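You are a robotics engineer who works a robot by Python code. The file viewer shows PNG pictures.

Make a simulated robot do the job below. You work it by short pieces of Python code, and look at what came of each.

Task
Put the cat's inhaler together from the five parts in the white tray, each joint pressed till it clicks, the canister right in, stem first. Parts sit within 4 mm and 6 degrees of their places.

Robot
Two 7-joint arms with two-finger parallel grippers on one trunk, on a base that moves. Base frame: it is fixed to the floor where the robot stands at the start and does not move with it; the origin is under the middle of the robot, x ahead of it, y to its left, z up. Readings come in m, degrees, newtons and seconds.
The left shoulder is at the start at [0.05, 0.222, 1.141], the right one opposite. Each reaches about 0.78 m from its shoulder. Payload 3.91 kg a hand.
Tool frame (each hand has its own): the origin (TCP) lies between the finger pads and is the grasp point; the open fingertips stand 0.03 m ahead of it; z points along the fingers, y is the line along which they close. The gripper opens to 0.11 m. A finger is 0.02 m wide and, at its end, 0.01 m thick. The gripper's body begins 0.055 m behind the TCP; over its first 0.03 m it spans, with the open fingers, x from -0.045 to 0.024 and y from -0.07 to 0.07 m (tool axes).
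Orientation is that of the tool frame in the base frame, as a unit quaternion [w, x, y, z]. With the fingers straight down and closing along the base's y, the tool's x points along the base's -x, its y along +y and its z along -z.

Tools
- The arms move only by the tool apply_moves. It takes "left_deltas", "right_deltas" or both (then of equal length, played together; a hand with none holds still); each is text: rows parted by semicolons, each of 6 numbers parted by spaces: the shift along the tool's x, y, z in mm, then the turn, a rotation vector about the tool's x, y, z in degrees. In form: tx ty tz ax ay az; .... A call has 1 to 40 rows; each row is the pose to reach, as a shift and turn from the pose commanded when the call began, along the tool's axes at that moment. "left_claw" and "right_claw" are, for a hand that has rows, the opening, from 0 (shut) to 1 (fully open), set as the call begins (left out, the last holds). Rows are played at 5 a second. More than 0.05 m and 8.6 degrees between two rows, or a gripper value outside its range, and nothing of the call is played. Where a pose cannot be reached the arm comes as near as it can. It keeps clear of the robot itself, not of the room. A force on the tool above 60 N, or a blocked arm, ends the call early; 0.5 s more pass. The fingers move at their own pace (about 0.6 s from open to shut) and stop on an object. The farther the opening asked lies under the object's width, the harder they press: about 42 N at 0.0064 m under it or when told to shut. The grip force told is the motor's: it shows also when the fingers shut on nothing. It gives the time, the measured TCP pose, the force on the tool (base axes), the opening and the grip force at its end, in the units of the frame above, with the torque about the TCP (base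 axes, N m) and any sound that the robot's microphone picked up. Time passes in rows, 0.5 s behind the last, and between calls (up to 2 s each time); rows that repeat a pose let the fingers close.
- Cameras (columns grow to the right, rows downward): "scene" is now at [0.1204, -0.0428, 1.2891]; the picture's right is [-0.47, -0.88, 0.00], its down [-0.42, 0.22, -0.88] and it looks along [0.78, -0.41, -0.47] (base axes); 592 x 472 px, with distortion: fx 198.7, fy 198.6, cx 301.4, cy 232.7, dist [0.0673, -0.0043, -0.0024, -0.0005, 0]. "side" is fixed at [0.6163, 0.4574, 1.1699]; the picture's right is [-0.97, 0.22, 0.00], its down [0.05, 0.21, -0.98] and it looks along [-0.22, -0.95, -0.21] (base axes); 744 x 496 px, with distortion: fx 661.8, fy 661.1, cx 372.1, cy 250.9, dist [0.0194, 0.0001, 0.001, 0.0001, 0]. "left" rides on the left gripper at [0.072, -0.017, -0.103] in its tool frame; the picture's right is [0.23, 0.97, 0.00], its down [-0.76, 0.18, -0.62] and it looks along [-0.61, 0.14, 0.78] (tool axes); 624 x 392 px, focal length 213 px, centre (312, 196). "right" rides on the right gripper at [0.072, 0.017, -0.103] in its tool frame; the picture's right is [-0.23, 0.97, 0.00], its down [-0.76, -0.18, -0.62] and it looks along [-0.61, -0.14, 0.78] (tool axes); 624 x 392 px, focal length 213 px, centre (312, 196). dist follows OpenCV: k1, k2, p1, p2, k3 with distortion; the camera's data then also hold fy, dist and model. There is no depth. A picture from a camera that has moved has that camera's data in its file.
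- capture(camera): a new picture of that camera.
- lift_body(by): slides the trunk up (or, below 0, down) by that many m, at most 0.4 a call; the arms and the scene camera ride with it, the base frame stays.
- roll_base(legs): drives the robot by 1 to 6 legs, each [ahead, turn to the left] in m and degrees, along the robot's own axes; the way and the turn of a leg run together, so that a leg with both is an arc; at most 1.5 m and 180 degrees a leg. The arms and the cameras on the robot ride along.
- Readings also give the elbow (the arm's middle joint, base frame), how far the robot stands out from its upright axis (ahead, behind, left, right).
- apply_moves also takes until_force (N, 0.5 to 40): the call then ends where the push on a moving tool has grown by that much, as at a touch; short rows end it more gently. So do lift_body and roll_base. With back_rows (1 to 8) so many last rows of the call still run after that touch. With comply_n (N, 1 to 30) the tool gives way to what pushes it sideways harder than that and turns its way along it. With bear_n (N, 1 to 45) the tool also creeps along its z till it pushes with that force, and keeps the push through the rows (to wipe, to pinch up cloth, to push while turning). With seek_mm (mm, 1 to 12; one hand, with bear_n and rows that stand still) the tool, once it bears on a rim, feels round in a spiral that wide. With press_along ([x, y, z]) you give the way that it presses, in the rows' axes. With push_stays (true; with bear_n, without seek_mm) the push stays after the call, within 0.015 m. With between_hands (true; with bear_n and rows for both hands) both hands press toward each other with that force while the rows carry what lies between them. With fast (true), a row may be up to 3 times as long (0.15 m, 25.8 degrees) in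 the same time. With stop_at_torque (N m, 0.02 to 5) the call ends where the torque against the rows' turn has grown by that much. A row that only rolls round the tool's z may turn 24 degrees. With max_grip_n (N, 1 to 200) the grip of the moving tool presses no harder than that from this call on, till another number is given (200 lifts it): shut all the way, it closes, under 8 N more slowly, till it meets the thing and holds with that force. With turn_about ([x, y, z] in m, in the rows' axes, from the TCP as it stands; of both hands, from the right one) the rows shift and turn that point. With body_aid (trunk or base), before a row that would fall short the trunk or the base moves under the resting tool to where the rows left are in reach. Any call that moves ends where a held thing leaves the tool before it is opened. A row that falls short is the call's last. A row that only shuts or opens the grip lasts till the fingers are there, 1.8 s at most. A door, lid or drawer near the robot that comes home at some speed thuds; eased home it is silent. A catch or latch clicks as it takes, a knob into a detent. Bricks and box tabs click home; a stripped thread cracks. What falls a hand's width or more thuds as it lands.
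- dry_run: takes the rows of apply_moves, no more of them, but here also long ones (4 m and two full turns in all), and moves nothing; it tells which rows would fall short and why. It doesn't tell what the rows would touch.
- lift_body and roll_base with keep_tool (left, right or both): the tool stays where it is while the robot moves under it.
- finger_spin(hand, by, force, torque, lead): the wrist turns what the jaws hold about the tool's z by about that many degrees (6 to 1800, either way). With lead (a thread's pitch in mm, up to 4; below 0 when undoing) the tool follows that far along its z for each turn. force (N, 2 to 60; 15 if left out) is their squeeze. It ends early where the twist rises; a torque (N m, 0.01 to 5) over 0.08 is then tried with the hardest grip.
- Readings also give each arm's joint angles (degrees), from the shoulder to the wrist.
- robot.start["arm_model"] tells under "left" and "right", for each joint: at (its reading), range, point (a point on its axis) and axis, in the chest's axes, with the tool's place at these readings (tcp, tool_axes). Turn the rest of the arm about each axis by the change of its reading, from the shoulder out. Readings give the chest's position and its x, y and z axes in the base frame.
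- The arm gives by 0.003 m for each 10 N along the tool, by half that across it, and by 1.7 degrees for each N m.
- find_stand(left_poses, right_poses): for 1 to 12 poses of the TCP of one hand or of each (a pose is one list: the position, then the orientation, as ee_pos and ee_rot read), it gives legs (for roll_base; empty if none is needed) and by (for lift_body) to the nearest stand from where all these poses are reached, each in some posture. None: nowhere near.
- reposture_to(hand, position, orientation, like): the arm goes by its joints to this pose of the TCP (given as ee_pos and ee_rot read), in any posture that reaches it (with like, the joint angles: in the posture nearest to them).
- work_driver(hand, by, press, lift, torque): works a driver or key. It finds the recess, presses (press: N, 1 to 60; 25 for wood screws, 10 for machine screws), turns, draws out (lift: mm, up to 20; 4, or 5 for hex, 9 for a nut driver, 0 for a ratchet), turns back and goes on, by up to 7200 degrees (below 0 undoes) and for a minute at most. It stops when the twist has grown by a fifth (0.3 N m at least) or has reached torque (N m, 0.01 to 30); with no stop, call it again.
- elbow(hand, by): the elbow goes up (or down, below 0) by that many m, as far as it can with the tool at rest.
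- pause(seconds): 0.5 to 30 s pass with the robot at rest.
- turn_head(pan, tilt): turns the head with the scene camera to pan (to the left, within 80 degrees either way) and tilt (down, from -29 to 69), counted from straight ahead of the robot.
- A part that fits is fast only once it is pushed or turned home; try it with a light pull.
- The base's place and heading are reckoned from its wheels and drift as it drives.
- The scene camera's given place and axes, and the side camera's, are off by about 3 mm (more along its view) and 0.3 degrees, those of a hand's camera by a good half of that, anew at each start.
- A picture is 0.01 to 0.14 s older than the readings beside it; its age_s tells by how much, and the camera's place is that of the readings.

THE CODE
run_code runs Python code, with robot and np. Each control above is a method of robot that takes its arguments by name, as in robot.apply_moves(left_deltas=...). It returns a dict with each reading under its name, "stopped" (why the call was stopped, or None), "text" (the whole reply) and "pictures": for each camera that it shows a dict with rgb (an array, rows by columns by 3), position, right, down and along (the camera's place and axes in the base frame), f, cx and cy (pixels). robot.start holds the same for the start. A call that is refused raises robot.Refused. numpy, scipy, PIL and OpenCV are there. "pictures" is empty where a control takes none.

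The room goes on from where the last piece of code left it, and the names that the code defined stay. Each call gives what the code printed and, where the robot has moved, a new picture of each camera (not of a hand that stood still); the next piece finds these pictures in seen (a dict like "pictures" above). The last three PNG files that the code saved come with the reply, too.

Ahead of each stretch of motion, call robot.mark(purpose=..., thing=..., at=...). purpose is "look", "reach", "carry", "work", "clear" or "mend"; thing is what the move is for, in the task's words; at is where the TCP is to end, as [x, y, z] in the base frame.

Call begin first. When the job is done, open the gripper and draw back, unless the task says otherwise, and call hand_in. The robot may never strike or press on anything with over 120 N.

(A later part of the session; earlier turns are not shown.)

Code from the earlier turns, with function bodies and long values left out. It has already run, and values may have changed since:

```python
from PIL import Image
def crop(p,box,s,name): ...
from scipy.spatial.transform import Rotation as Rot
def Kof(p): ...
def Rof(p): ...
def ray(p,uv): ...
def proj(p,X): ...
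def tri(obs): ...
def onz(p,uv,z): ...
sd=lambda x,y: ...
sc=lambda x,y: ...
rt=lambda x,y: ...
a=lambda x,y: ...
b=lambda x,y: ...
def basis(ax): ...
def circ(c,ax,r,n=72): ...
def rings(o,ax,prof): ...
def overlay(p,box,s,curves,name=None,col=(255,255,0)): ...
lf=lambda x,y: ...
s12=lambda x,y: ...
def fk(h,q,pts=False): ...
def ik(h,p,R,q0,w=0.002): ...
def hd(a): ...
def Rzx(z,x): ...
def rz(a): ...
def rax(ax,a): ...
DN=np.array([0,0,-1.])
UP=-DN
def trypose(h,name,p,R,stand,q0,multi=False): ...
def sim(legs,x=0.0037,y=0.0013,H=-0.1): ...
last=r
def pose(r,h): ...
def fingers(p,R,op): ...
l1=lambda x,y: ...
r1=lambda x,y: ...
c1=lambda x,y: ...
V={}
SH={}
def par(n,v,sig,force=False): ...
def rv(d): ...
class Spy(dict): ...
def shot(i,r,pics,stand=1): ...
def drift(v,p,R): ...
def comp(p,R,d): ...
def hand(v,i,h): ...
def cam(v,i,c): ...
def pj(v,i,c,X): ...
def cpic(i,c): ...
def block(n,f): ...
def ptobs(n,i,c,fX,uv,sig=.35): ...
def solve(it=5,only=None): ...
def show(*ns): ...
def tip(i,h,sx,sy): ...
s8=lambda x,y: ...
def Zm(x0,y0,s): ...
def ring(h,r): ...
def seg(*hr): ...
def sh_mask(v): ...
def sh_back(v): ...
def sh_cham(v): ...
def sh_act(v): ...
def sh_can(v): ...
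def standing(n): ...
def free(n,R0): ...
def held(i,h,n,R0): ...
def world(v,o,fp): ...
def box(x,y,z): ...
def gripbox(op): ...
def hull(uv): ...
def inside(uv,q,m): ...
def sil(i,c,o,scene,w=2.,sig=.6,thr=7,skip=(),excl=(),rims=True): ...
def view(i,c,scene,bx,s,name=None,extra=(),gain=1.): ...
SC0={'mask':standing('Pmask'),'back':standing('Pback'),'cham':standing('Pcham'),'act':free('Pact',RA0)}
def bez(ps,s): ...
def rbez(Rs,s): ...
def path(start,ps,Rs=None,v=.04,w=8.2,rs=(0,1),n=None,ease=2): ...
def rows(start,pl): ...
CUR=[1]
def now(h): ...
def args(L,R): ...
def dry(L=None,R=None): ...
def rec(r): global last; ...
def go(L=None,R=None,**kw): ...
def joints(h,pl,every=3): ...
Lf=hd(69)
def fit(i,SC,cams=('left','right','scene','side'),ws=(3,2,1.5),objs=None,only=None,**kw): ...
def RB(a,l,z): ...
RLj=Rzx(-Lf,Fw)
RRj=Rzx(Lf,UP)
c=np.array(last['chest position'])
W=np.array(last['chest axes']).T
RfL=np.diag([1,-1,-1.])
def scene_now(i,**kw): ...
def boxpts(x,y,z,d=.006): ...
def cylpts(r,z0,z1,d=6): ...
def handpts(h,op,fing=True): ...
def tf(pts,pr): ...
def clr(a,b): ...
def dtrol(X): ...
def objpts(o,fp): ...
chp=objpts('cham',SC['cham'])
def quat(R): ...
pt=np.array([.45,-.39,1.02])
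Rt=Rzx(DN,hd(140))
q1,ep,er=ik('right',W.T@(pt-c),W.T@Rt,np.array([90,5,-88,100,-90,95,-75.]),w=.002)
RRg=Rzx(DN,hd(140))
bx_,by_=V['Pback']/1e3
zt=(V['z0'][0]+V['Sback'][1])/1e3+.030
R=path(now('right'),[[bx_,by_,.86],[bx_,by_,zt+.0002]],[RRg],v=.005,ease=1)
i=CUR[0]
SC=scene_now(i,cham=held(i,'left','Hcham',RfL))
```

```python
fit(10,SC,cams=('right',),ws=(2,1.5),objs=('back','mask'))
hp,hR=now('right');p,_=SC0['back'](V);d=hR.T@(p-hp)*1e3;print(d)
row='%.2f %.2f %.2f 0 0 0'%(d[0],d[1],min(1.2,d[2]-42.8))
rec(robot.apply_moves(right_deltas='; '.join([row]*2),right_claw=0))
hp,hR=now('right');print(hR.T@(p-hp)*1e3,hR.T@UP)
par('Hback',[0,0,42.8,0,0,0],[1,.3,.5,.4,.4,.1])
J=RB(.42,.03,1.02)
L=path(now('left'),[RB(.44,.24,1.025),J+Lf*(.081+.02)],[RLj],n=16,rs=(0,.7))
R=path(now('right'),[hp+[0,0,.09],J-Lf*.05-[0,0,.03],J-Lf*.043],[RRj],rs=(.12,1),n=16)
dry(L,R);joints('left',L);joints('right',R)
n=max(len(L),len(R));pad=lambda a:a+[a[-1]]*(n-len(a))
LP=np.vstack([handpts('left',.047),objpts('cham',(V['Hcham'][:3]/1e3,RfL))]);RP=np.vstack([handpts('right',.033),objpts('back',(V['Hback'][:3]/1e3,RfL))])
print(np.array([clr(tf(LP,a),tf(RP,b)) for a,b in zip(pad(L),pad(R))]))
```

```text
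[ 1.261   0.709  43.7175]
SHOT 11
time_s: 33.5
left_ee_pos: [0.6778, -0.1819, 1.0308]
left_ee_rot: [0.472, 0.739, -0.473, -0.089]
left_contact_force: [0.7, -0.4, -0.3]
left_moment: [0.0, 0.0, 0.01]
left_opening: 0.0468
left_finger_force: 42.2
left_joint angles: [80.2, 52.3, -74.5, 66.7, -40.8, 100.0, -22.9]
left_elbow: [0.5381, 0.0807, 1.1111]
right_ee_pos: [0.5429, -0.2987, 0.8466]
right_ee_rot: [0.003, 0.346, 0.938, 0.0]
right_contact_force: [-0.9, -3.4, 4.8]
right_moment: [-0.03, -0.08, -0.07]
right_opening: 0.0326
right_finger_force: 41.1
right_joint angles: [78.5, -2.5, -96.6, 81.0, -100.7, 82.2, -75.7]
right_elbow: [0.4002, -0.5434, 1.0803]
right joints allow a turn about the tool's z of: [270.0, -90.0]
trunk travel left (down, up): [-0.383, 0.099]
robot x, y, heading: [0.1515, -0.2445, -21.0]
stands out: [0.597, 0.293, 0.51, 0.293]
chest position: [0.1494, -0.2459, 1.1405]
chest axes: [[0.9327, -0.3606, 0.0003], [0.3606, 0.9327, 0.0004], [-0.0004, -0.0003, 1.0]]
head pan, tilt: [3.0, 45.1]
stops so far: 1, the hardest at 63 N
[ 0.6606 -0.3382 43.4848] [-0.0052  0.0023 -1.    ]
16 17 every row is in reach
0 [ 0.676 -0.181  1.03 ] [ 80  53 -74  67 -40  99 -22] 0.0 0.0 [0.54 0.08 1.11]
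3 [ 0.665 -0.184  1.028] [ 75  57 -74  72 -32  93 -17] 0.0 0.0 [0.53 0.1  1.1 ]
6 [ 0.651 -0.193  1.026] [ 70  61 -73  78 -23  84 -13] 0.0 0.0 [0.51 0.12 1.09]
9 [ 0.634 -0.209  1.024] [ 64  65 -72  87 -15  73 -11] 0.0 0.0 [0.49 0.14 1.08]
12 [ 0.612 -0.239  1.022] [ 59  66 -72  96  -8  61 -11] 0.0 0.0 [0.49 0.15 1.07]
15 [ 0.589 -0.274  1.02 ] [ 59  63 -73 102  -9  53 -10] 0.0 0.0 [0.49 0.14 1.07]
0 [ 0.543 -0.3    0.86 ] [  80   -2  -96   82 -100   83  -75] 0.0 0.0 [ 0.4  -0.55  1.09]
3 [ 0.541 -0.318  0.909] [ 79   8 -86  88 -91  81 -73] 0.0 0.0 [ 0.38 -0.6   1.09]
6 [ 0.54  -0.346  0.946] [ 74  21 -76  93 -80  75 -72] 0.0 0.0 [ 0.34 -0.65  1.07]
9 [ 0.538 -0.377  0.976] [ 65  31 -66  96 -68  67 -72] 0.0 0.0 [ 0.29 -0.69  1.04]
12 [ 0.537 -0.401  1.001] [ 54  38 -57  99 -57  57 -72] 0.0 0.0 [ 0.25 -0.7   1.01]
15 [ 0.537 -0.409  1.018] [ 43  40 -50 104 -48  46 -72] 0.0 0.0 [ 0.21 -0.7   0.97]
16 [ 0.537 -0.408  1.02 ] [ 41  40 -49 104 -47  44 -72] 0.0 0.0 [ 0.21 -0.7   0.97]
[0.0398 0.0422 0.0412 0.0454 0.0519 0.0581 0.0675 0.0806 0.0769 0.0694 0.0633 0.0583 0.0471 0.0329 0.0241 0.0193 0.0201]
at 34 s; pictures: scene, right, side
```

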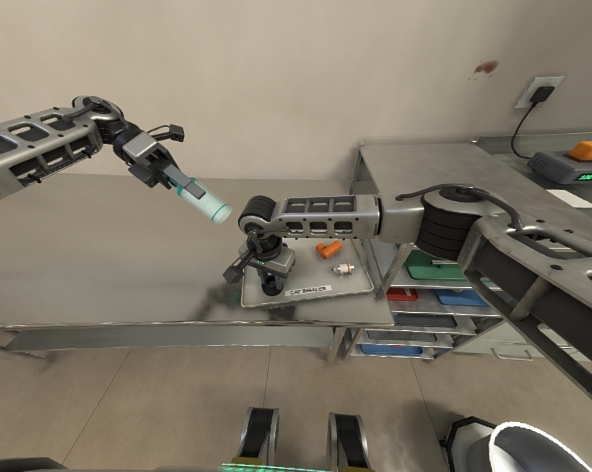

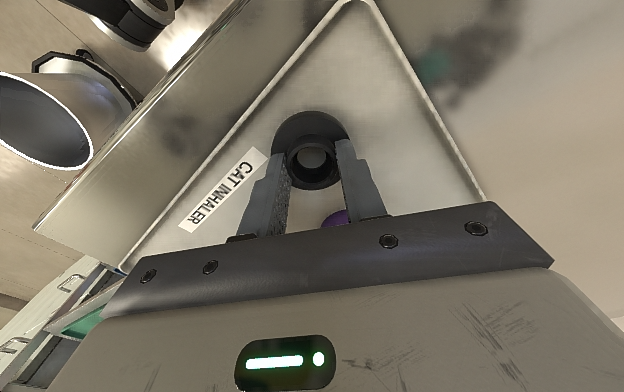

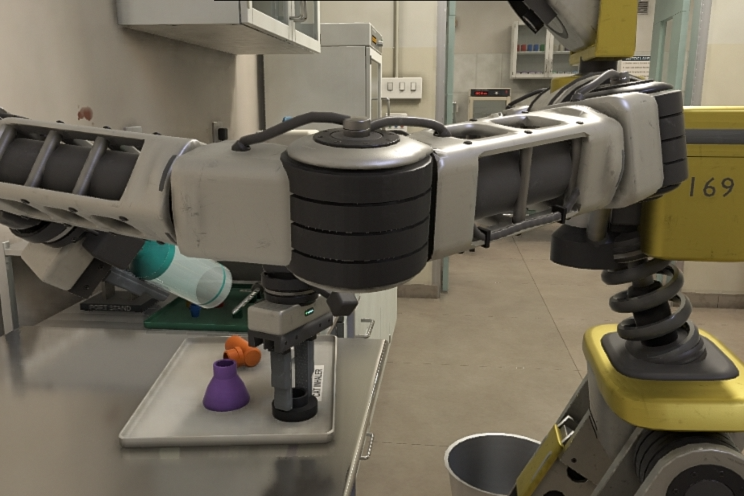

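```python
J=RB(.405,.04,1.05)
L=path(now('left'),[RB(.44,.27,1.04),J+Lf*(.081+.02)],[RLj],n=18,rs=(0,.7),ease=4)
R=path(now('right'),[hp+[-.005,-.005,.09],J-Lf*.06-[0,0,.04],J-Lf*.043],[RRj],rs=(.1,1),n=16)
n=max(len(L),len(R))
print(np.array([clr(tf(LP,a),tf(RP,b)) for a,b in zip(pad(L),pad(R))]),min(dtrol(tf(RP,b)) for b in R))
t=robot.dry_run(**args(L,R))['text'];print(t)
if t.startswith('every'):
    robot.mark(purpose='carry',thing='the back piece to the chamber',at=list(R[-1][0]))
    go(L,R)
    i=CUR[0];SC=scene_now(i,cham=held(i,'left','Hcham',RfL),back=held(i,'right','Hback',RfL))
    view(i,'right',SC,(240,40,390,200),7,'a.png',gain=1.3);view(i,'left',SC,(240,50,390,230),6,'b.png',gain=1.3);
    u=pj(V,i,'scene',J)[0].astype(int);view(i,'scene',SC,(u[0]-100,u[1]-40,u[0]+50,u[1]+40),9,'c.png');
```

```text
[0.0418 0.0483 0.051  0.059  0.0679 0.0763 0.088  0.102  0.0986 0.0921 0.086  0.08   0.0726 0.0571 0.0438 0.0324 0.0242 0.0201] 0.054014555800924756
every row is in reach
SHOT 12
time_s: 37.5
left_ee_pos: [0.5789, -0.2616, 1.0504]
left_ee_rot: [0.696, 0.694, -0.129, -0.13]
left_contact_force: [-0.2, -0.4, -0.3]
left_moment: [0.02, 0.03, -0.02]
left_opening: 0.0468
left_finger_force: 41.7
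left_joint angles: [59.1, 67.6, -69.7, 106.3, -9.2, 52.8, -6.3]
left_elbow: [0.4809, 0.1547, 1.0798]
right_ee_pos: [0.5277, -0.3936, 1.0466]
right_ee_rot: [-0.402, 0.584, 0.399, 0.581]
right_contact_force: [0.3, -0.1, -0.5]
right_moment: [0.0, 0.0, 0.01]
right_opening: 0.0326
right_finger_force: 42.2
right_joint angles: [43.8, 40.3, -49.5, 109.7, -49.9, 40.5, -64.6]
right_elbow: [0.2133, -0.7053, 0.979]
left joints allow a turn about the tool's z of: [210.0, -210.0]
right joints allow a turn about the tool's z of: [320.0, -120.0]
trunk travel left (down, up): [-0.383, 0.099]
robot x, y, heading: [0.1515, -0.2445, -21.0]
stands out: [0.506, 0.293, 0.557, 0.476]
chest position: [0.1498, -0.2456, 1.1405]
chest axes: [[0.9328, -0.3605, -0.0001], [0.3605, 0.9328, 0.0], [0.0001, 0.0, 1.0]]
head pan, tilt: [3.0, 45.1]
stops so far: 1, the hardest at 63 N
at 37 s; pictures: scene, right, left, side, a.png, b.png, c.png
```

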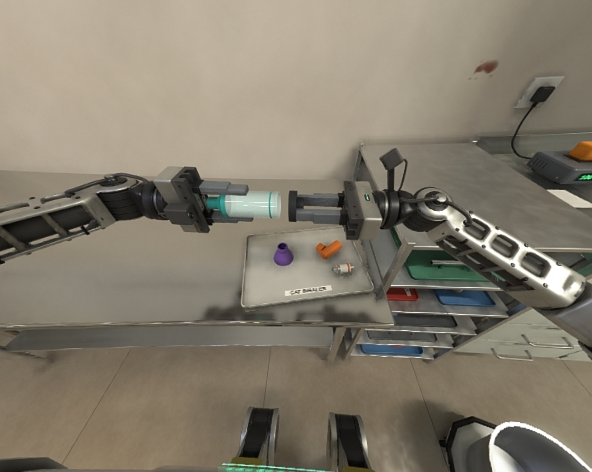

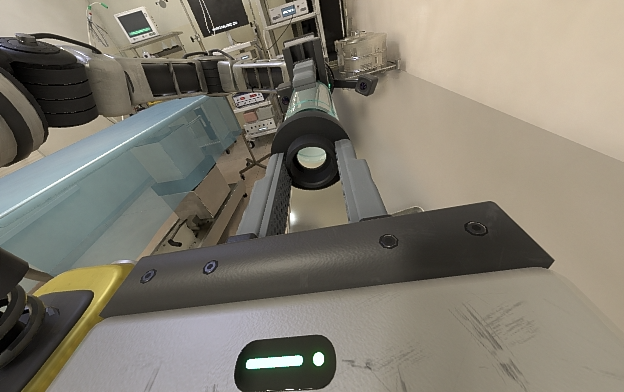

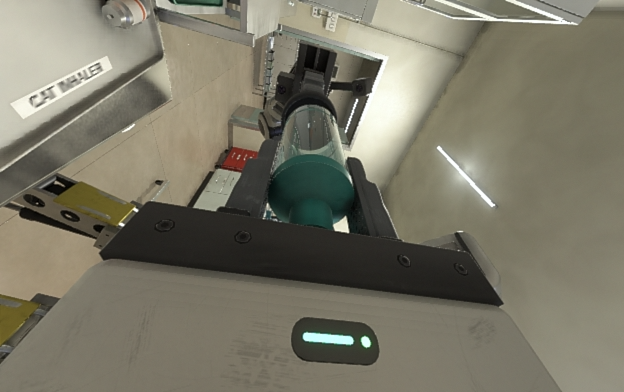

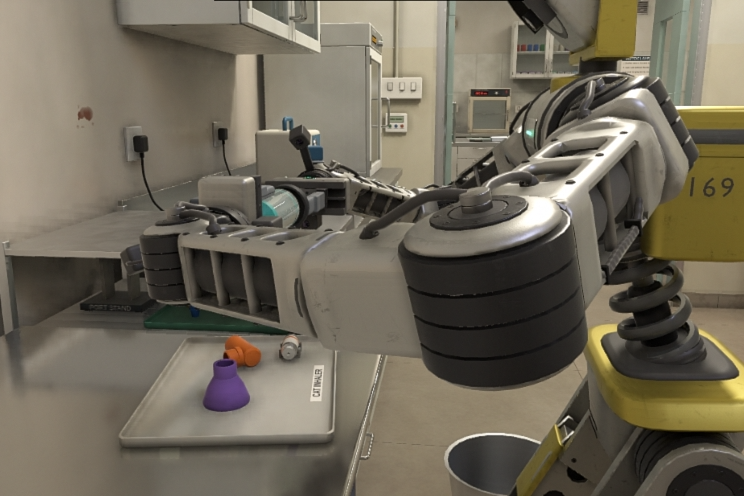

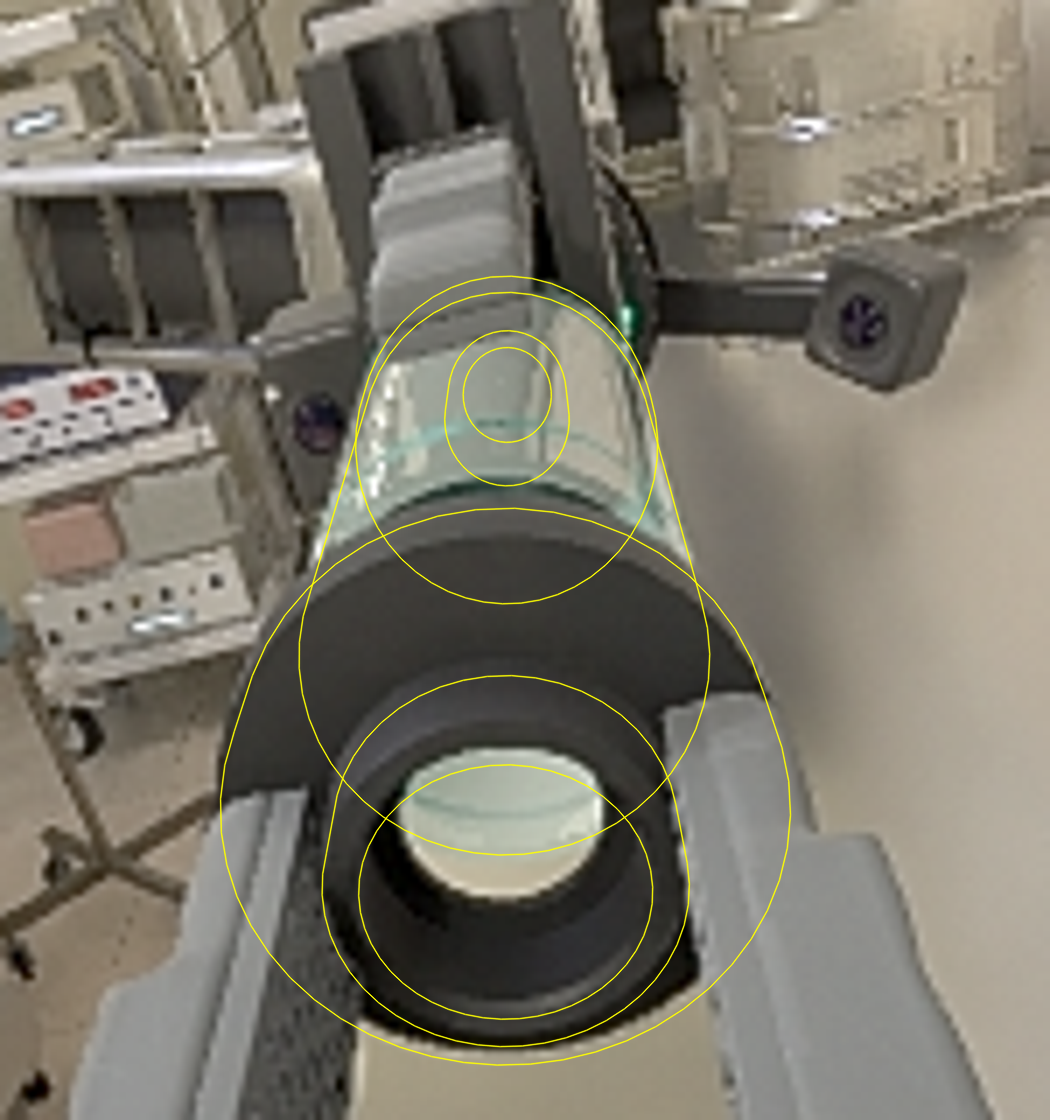

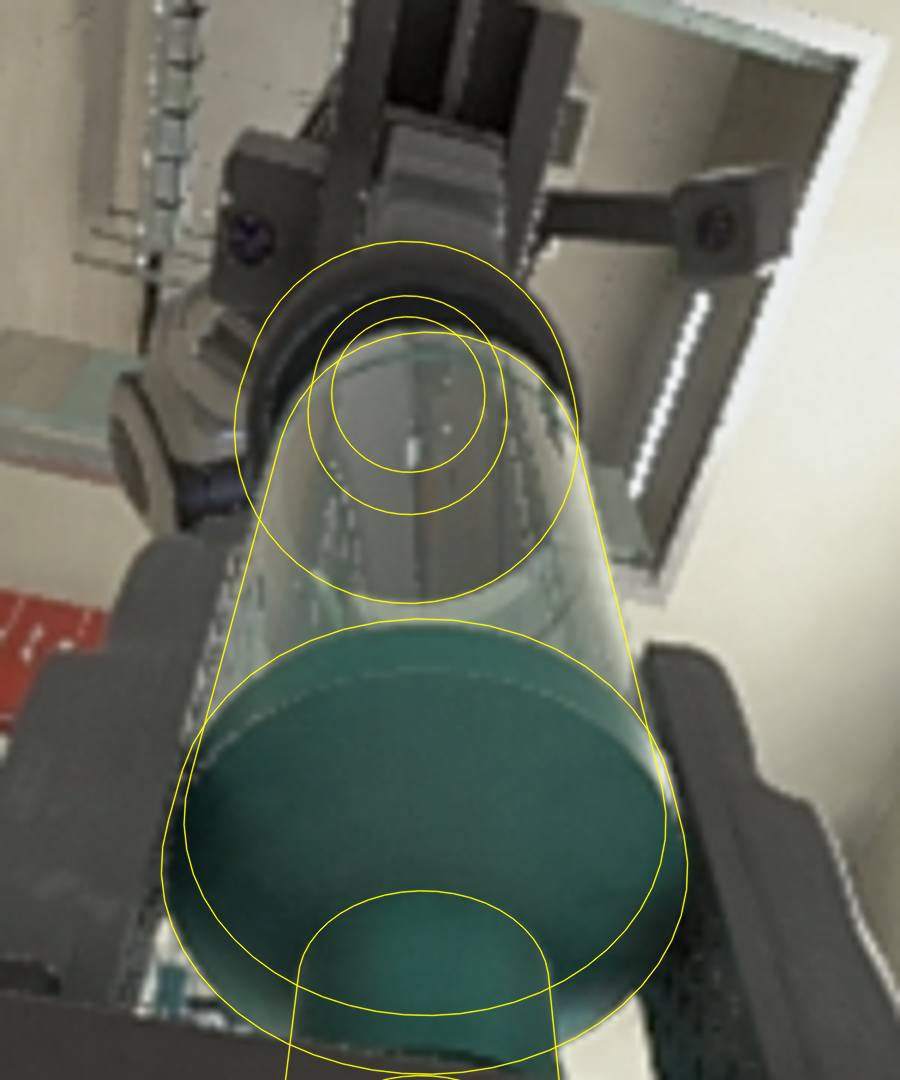

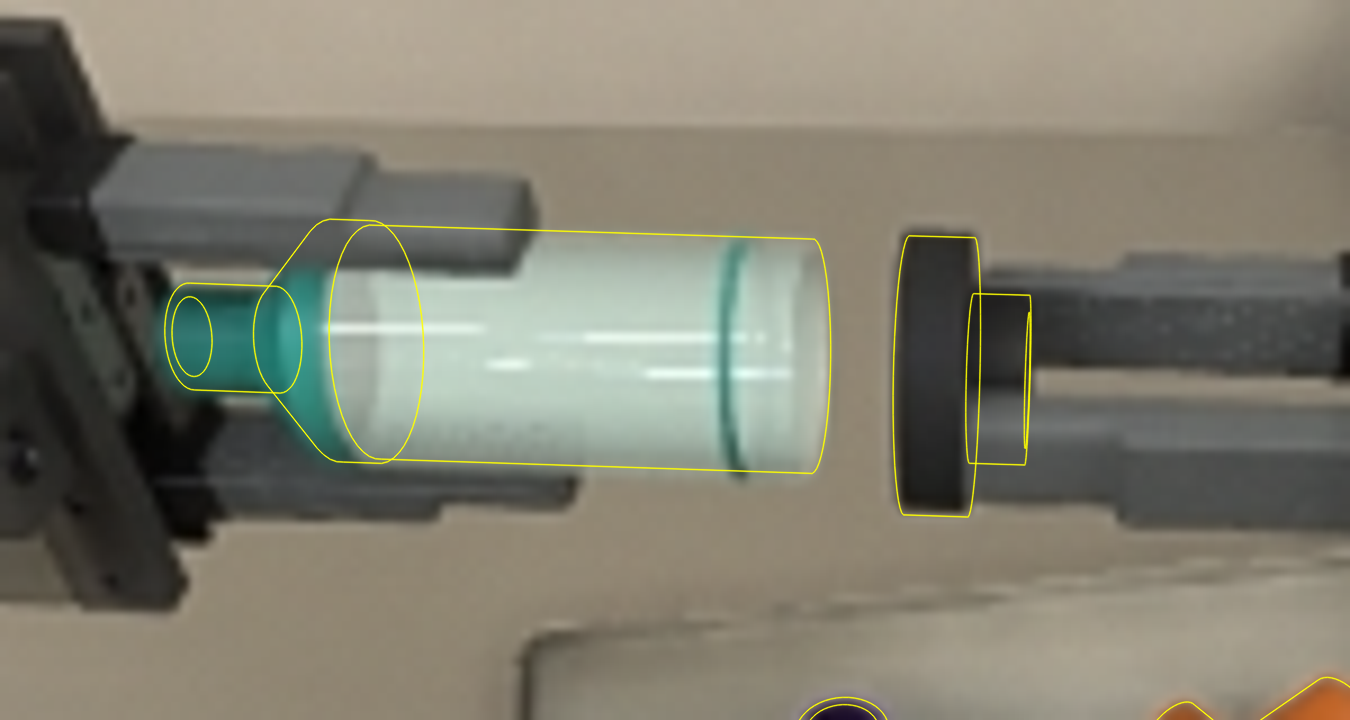

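```python
def refresh():
    i=CUR[0];SH[i]['pics']={c:robot.capture(camera=c)['pictures'][c] for c in('left','right','scene','side')};shot(i,last,SH[i]['pics'])
old={c:SH[12]['pics'][c]['position'] for c in('left','right')};refresh()
print({c:SH[12]['pics'][c]['position']-old[c] for c in old})
par('Hback',[1,0,42.8,0,0,0],[1.5,.3,.6,.5,.7,.1]);V['Hback'][0]=1.5
i=12
for w in(2.5,1.5,1.2):
    for c_ in('left','right','scene'):
        sil(i,c_,'back',SC,w=w);sil(i,c_,'cham',SC,w=w,rims=False)
    for o in('mask','act'): sil(i,'scene',o,SC,w=w)
    sil(11,'right','back',scene_now(11,back=held(11,'right','Hback',RfL),cham=held(11,'left','Hcham',RfL)),w=w)
    sil(11,'side','back',scene_now(11,back=held(11,'right','Hback',RfL),cham=held(11,'left','Hcham',RfL)),w=w)
    solve(2)
show('Hback','Hcham','Scham','nleft12','nright12','cscene','cleft','cright')
def rel(SC,a,b,R):
    pa,Ra=SC[a](V);pb,Rb=SC[b](V);print('offset',R.T@(pb-pa)*1e3,'axes',R.T@Ra[:,2],R.T@Rb[:,2])
rel(SC,'back','cham',now('right')[1])
view(i,'right',SC,(240,60,390,200),7,'a.png',gain=1.3);view(i,'left',SC,(260,75,370,175),10,'b.png',gain=1.3);
view(i,'scene',SC,(u[0]-100,u[1]-40,u[0]+50,u[1]+40),9,'c.png');
```

```text
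{'left': array([0., 0., 0.]), 'right': array([0., 0., 0.])}
Hback [ 1.22 -0.21 43.21  0.69  0.29  0.  ] +- [0.16 0.12 0.25 0.24 0.21 0.1 ]
Hcham [ 0.56 -0.22 80.99  0.03  0.08  0.  ] +- [0.21 0.16 0.29 0.13 0.17 0.1 ]
Scham [ 23.76  87.02  23.86  94.69 107.    10.5  124.17   7.83] +- [0.09 0.48 0.06 0.21 0.31 0.07 0.27 0.05]
nleft12 [-0.17 -0.07 -0.19 -0.    0.01  0.  ] +- [0.26 0.25 0.29 0.06 0.06 0.06]
nright12 [ 0.05  0.11 -0.19 -0.02  0.01  0.  ] +- [0.26 0.26 0.3  0.06 0.06 0.06]
cscene [-0.63 -2.18 -3.07  0.28 -0.08 -0.01] +- [0.69 0.73 0.59 0.09 0.09 0.06]
cleft [ 0.16 -0.26 -1.16 -0.05  0.15 -0.05] +- [0.19 0.23 0.28 0.05 0.05 0.04]
cright [-0.17 -0.02  5.2   0.08  0.06  0.04] +- [0.17 0.22 0.28 0.06 0.05 0.04]
offset [ 1.9533  0.3605 18.8908] axes [ 0.005   0.012  -0.9999] [-0.0019  0.0037  1.    ]
at 37 s; pictures: a.png, b.png, c.png
```

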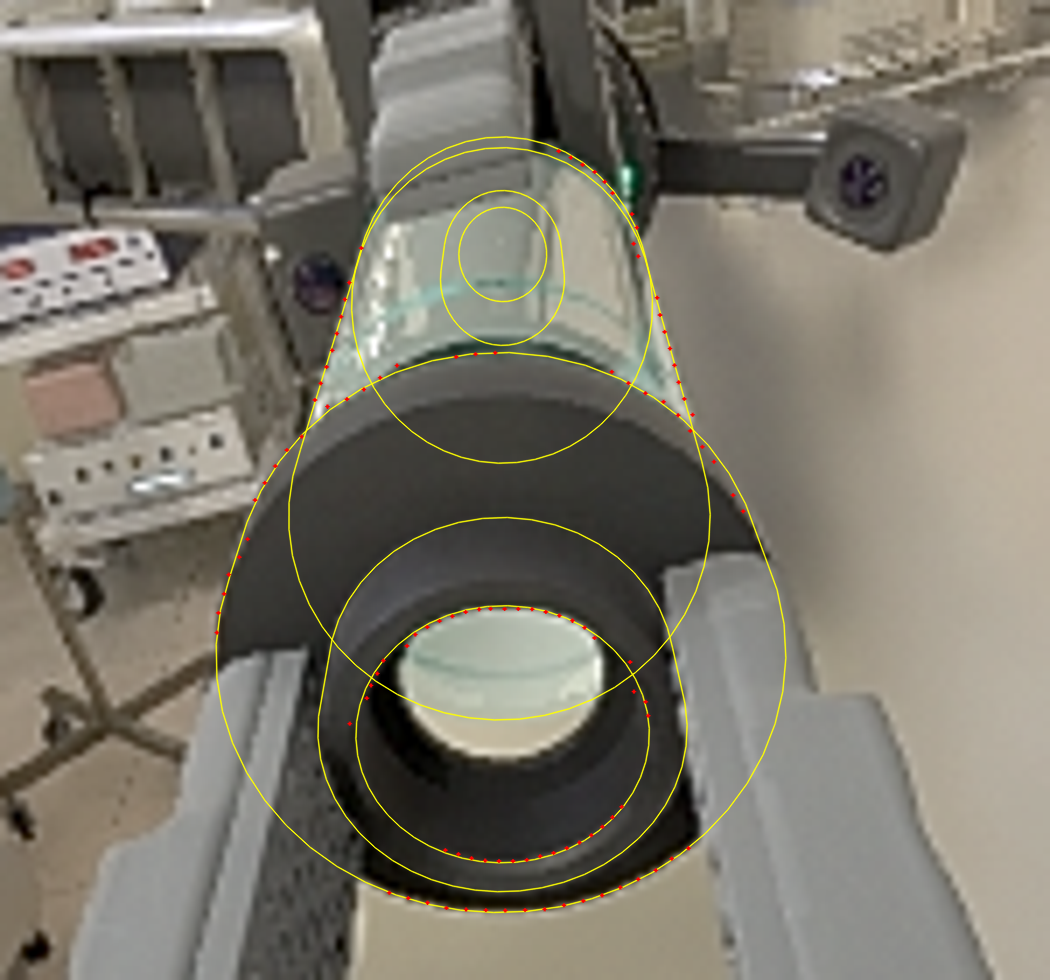

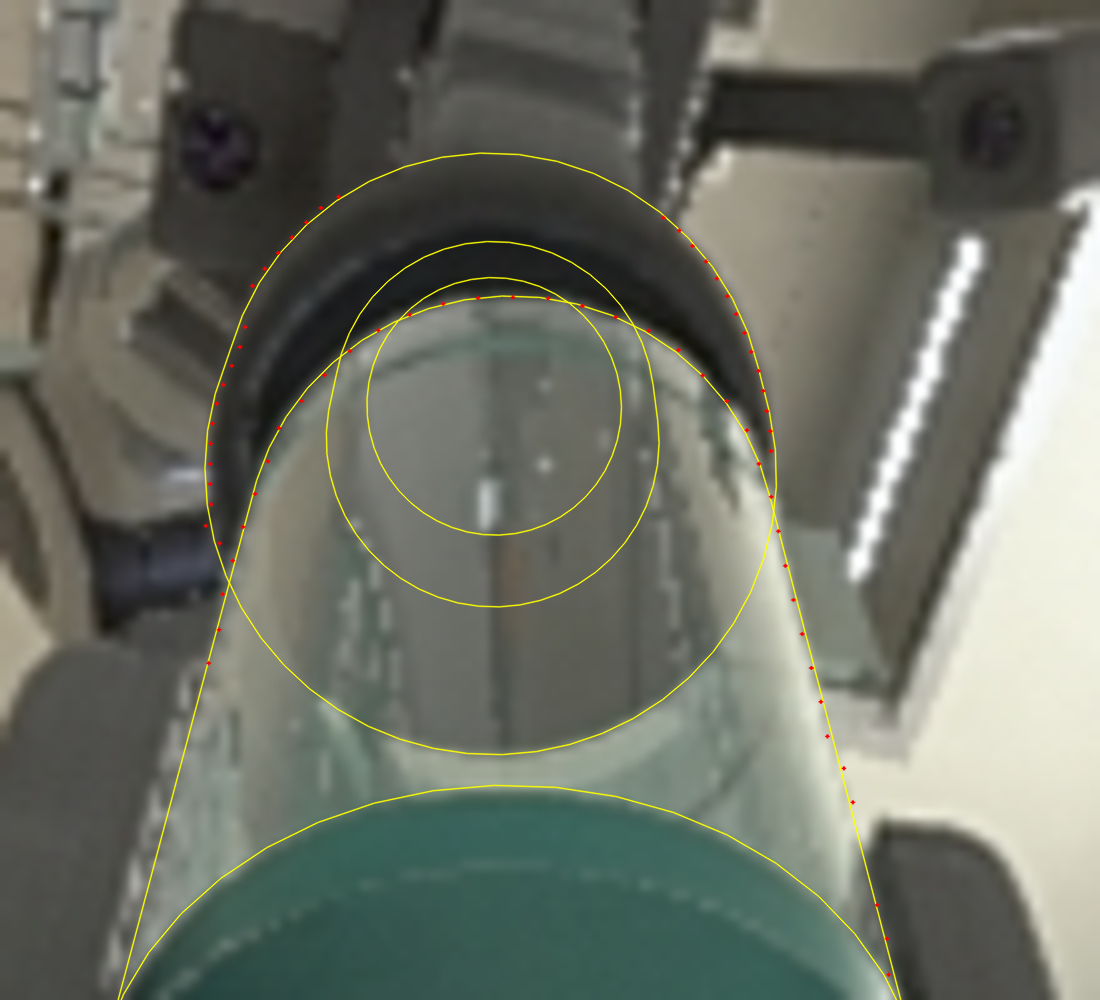

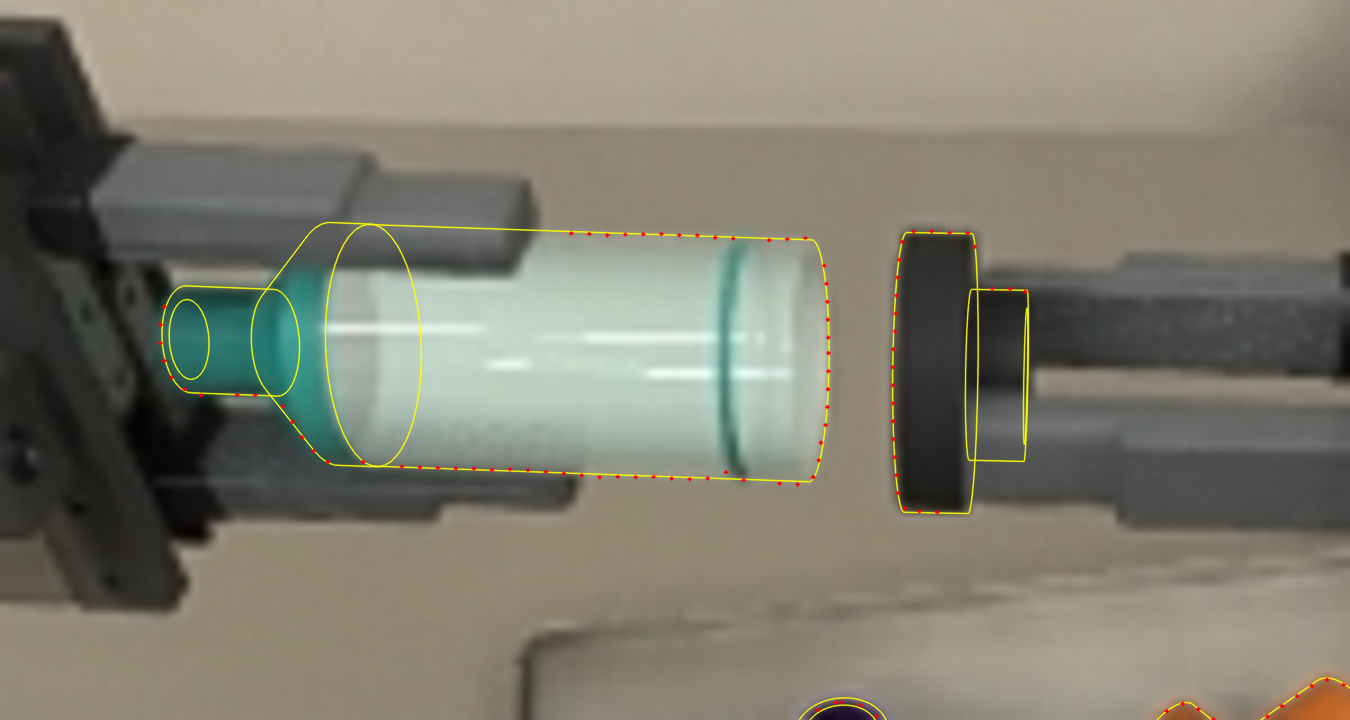

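```python
hp,hR=now('right')
robot.mark(purpose='work',thing='the back piece onto the chamber',at=list(hp+hR@[.002,.0004,.029]))
rws=['1.2 .2 4 0 0 0']+['1.95 .36 %g 0 0 0'%z for z in(9,14,17,19,21,23,25,27,29,31)]
rec(robot.apply_moves(right_deltas='; '.join(rws),until_force=6))
def joinview(dofit=True):
    global SC
    i=CUR[0];SC=scene_now(i,cham=held(i,'left','Hcham',RfL),back=held(i,'right','Hback',RfL))
    if dofit:
        for w in(2,1.3):
            for c_ in('left','right','scene'):
                sil(i,c_,'back',SC,w=w);sil(i,c_,'cham',SC,w=w,rims=False)
            solve(2,['nleft%d'%i,'nright%d'%i,'nscene%d'%i])
    rel(SC,'back','cham',now('right')[1]);print('F tool',now('right')[1].T@last['right_contact_force'])
    Image.fromarray(np.hstack([view(i,'right',SC,(260,75,370,195),7,gain=1.3),view(i,'left',SC,(260,75,370,195),7,gain=1.3)])).save('a.png')
    bx=(u[0]-90,u[1]-28,u[0]+50,u[1]+28)
    Image.fromarray(np.vstack([view(i,'scene',SC,bx,9),view(i,'scene',{},bx,9)])).save('b.png')
joinview()
```

```text
SHOT 13
time_s: 40.0
left_ee_pos: [0.58, -0.2586, 1.0502]
left_ee_rot: [0.697, 0.694, -0.128, -0.129]
left_contact_force: [1.3, 4.2, -0.8]
left_moment: [0.01, -0.01, 0.05]
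left_opening: 0.0468
left_finger_force: 41.9
left_joint angles: [59.1, 67.8, -69.7, 106.2, -9.1, 53.0, -6.4]
left_elbow: [0.4802, 0.153, 1.0815]
right_ee_pos: [0.5389, -0.3669, 1.0494]
right_ee_rot: [-0.401, 0.585, 0.399, 0.581]
right_contact_force: [-0.7, -4.2, -1.1]
right_moment: [-0.04, 0.04, -0.11]
right_opening: 0.0326
right_finger_force: 41.7
right_joint angles: [46.8, 36.5, -53.3, 108.9, -54.0, 36.8, -61.3]
right_elbow: [0.2343, -0.6923, 0.9788]
right joints allow a turn about the tool's z of: [330.0, -120.0]
trunk travel left (down, up): [-0.383, 0.099]
robot x, y, heading: [0.1515, -0.2445, -21.0]
stands out: [0.507, 0.293, 0.557, 0.457]
chest position: [0.1498, -0.2455, 1.1405]
chest axes: [[0.9328, -0.3605, 0.0], [0.3605, 0.9328, -0.0001], [0.0001, 0.0, 1.0]]
head pan, tilt: [3.0, 45.1]
stops so far: 1, the hardest at 63 N
offset [-0.7277  1.539  -8.0176] axes [ 0.005   0.012  -0.9999] [-0.0001 -0.001   1.    ]
F tool [-1.1097  0.8586 -4.1679]
at 40 s; pictures: scene, right, side, a.png, b.png
```

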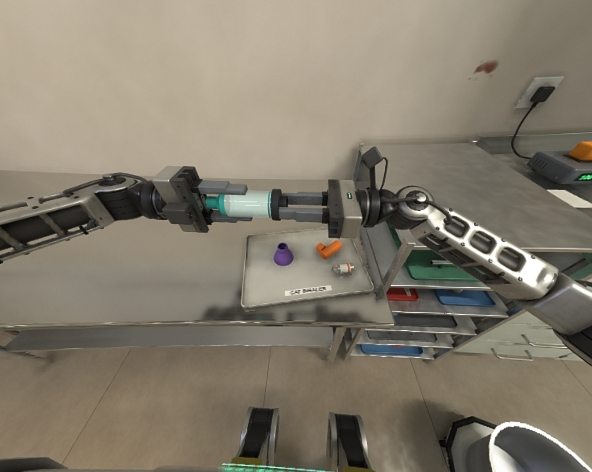

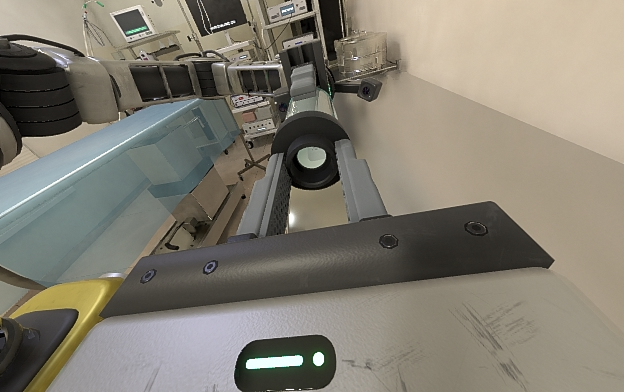

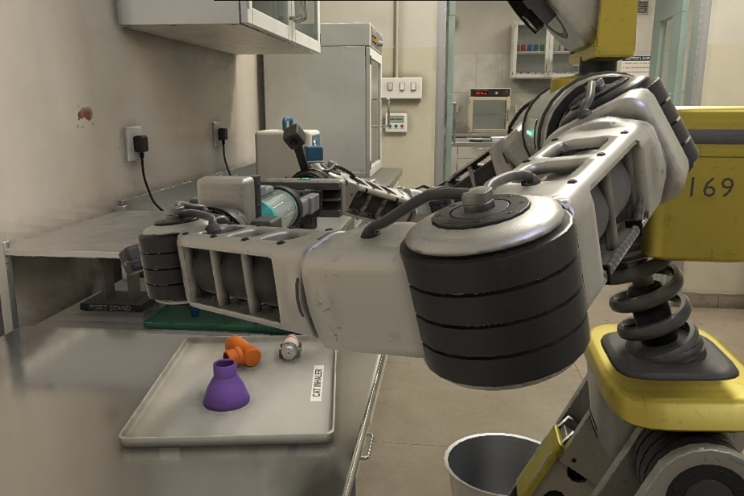

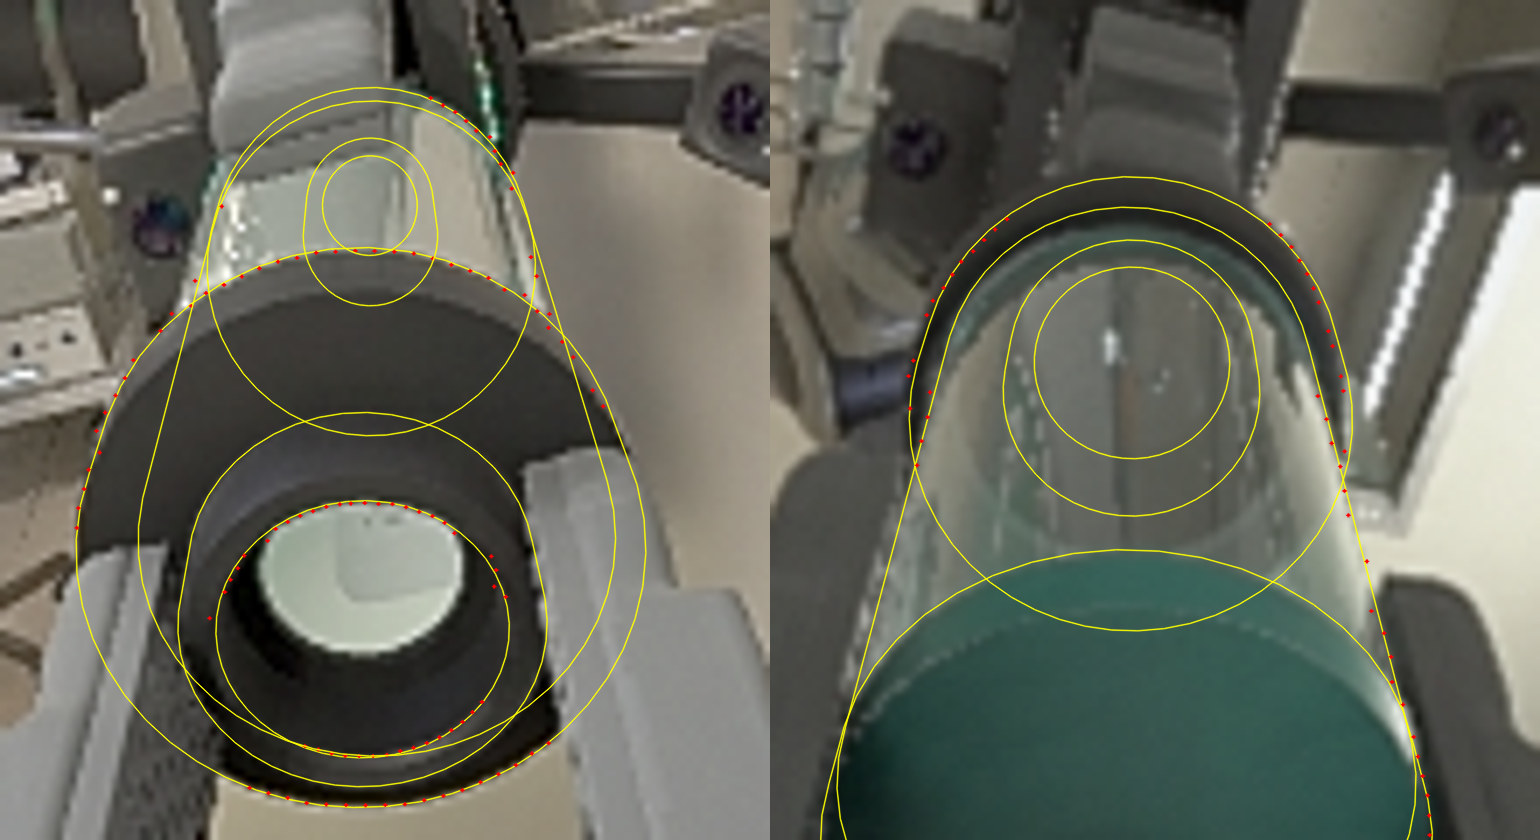

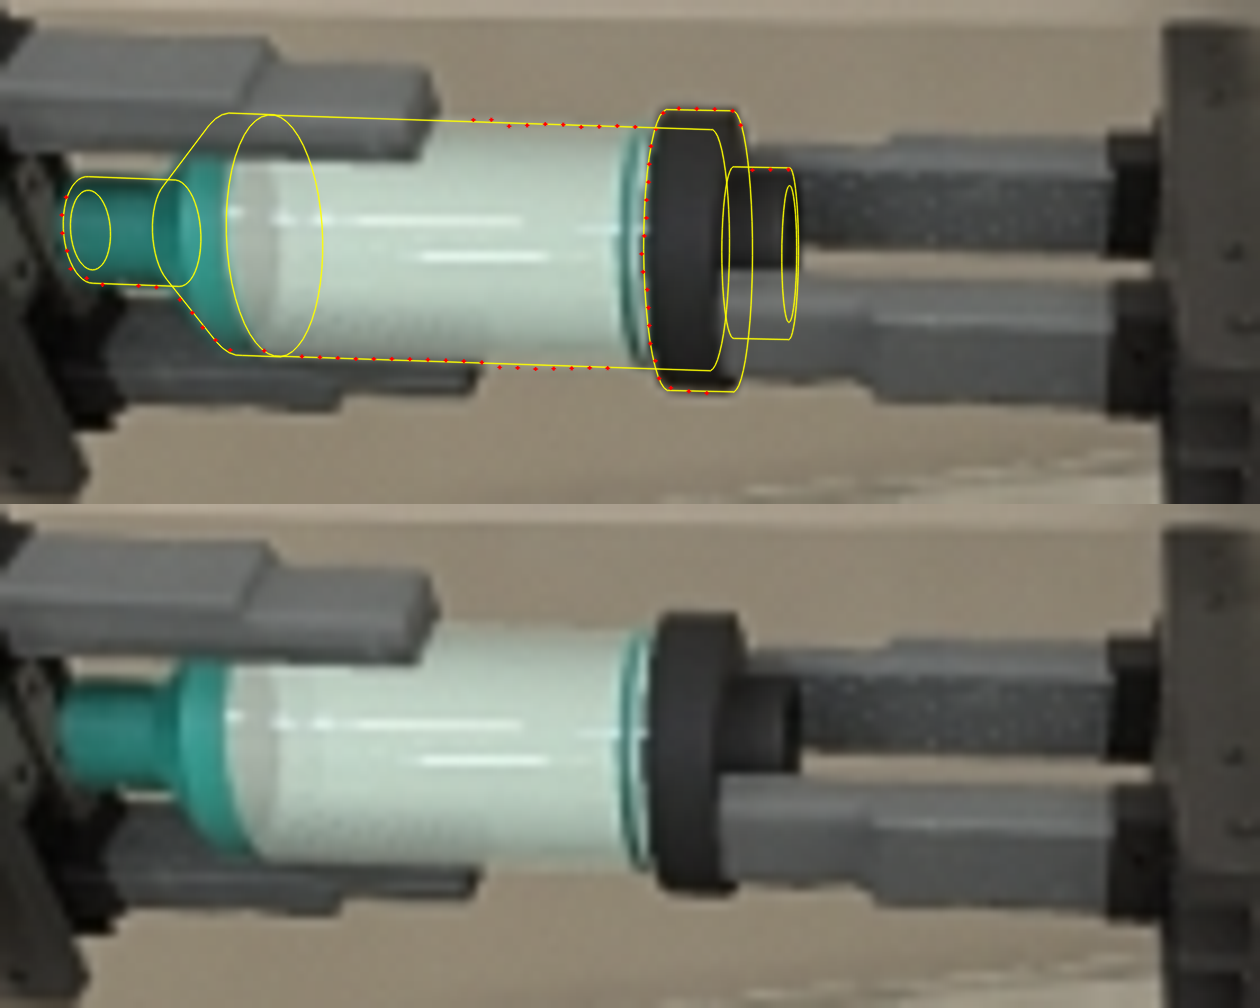

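```python
rw='; '.join('0 0 %g 0 0 0'%z for z in np.arange(1,6.1,1))
rec(robot.apply_moves(right_deltas=rw,left_deltas=rw,until_force=20))
print([k for k in last.keys()])
joinview()
```

```text
SHOT 14
time_s: 41.7
left_ee_pos: [0.5812, -0.2579, 1.05]
left_ee_rot: [0.697, 0.695, -0.126, -0.125]
left_contact_force: [4.7, 12.4, -0.4]
left_moment: [0.01, -0.01, 0.04]
left_opening: 0.0468
left_finger_force: 42.2
left_joint angles: [60.7, 68.1, -72.0, 106.3, -8.0, 52.5, -7.7]
left_elbow: [0.4798, 0.1544, 1.0838]
right_ee_pos: [0.541, -0.3663, 1.0495]
right_ee_rot: [-0.4, 0.585, 0.399, 0.582]
right_contact_force: [-5.0, -12.7, -0.2]
right_moment: [0.0, -0.03, 0.07]
right_opening: 0.0326
right_finger_force: 41.6
right_joint angles: [46.6, 36.1, -53.3, 108.4, -54.0, 36.9, -61.7]
right_elbow: [0.2355, -0.6914, 0.9799]
left joints allow a turn about the tool's z of: [210.0, -210.0]
right joints allow a turn about the tool's z of: [330.0, -120.0]
trunk travel left (down, up): [-0.383, 0.099]
robot x, y, heading: [0.1515, -0.2445, -21.0]
stands out: [0.506, 0.293, 0.557, 0.456]
chest position: [0.1493, -0.2461, 1.1415]
chest axes: [[0.9328, -0.3605, 0.0], [0.3605, 0.9328, 0.0001], [0.0, 0.0, 1.0]]
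head pan, tilt: [3.0, 45.1]
heard: snap
stops so far: 1, the hardest at 63 N
['stopped', 'text', 'time_s', 'left_ee_pos', 'left_ee_rot', 'left_contact_force', 'left_moment', 'left_opening', 'left_finger_force', 'left_joint angles', 'left_elbow', 'right_ee_pos', 'right_ee_rot', 'right_contact_force', 'right_moment', 'right_opening', 'right_finger_force', 'right_joint angles', 'right_elbow', "left joints allow a turn about the tool's z of", "right joints allow a turn about the tool's z of", 'trunk travel left (down, up)', 'robot x, y, heading', 'stands out', 'chest position', 'chest axes', 'head pan, tilt', 'heard', 'stops so far', 'pictures']
offset [-0.2383  0.576  -9.5275] axes [ 0.005   0.012  -0.9999] [ 0.0016 -0.0094  1.    ]
F tool [ -0.2419  -0.0728 -13.6479]
at 42 s; pictures: scene, right, side, a.png, b.png
```

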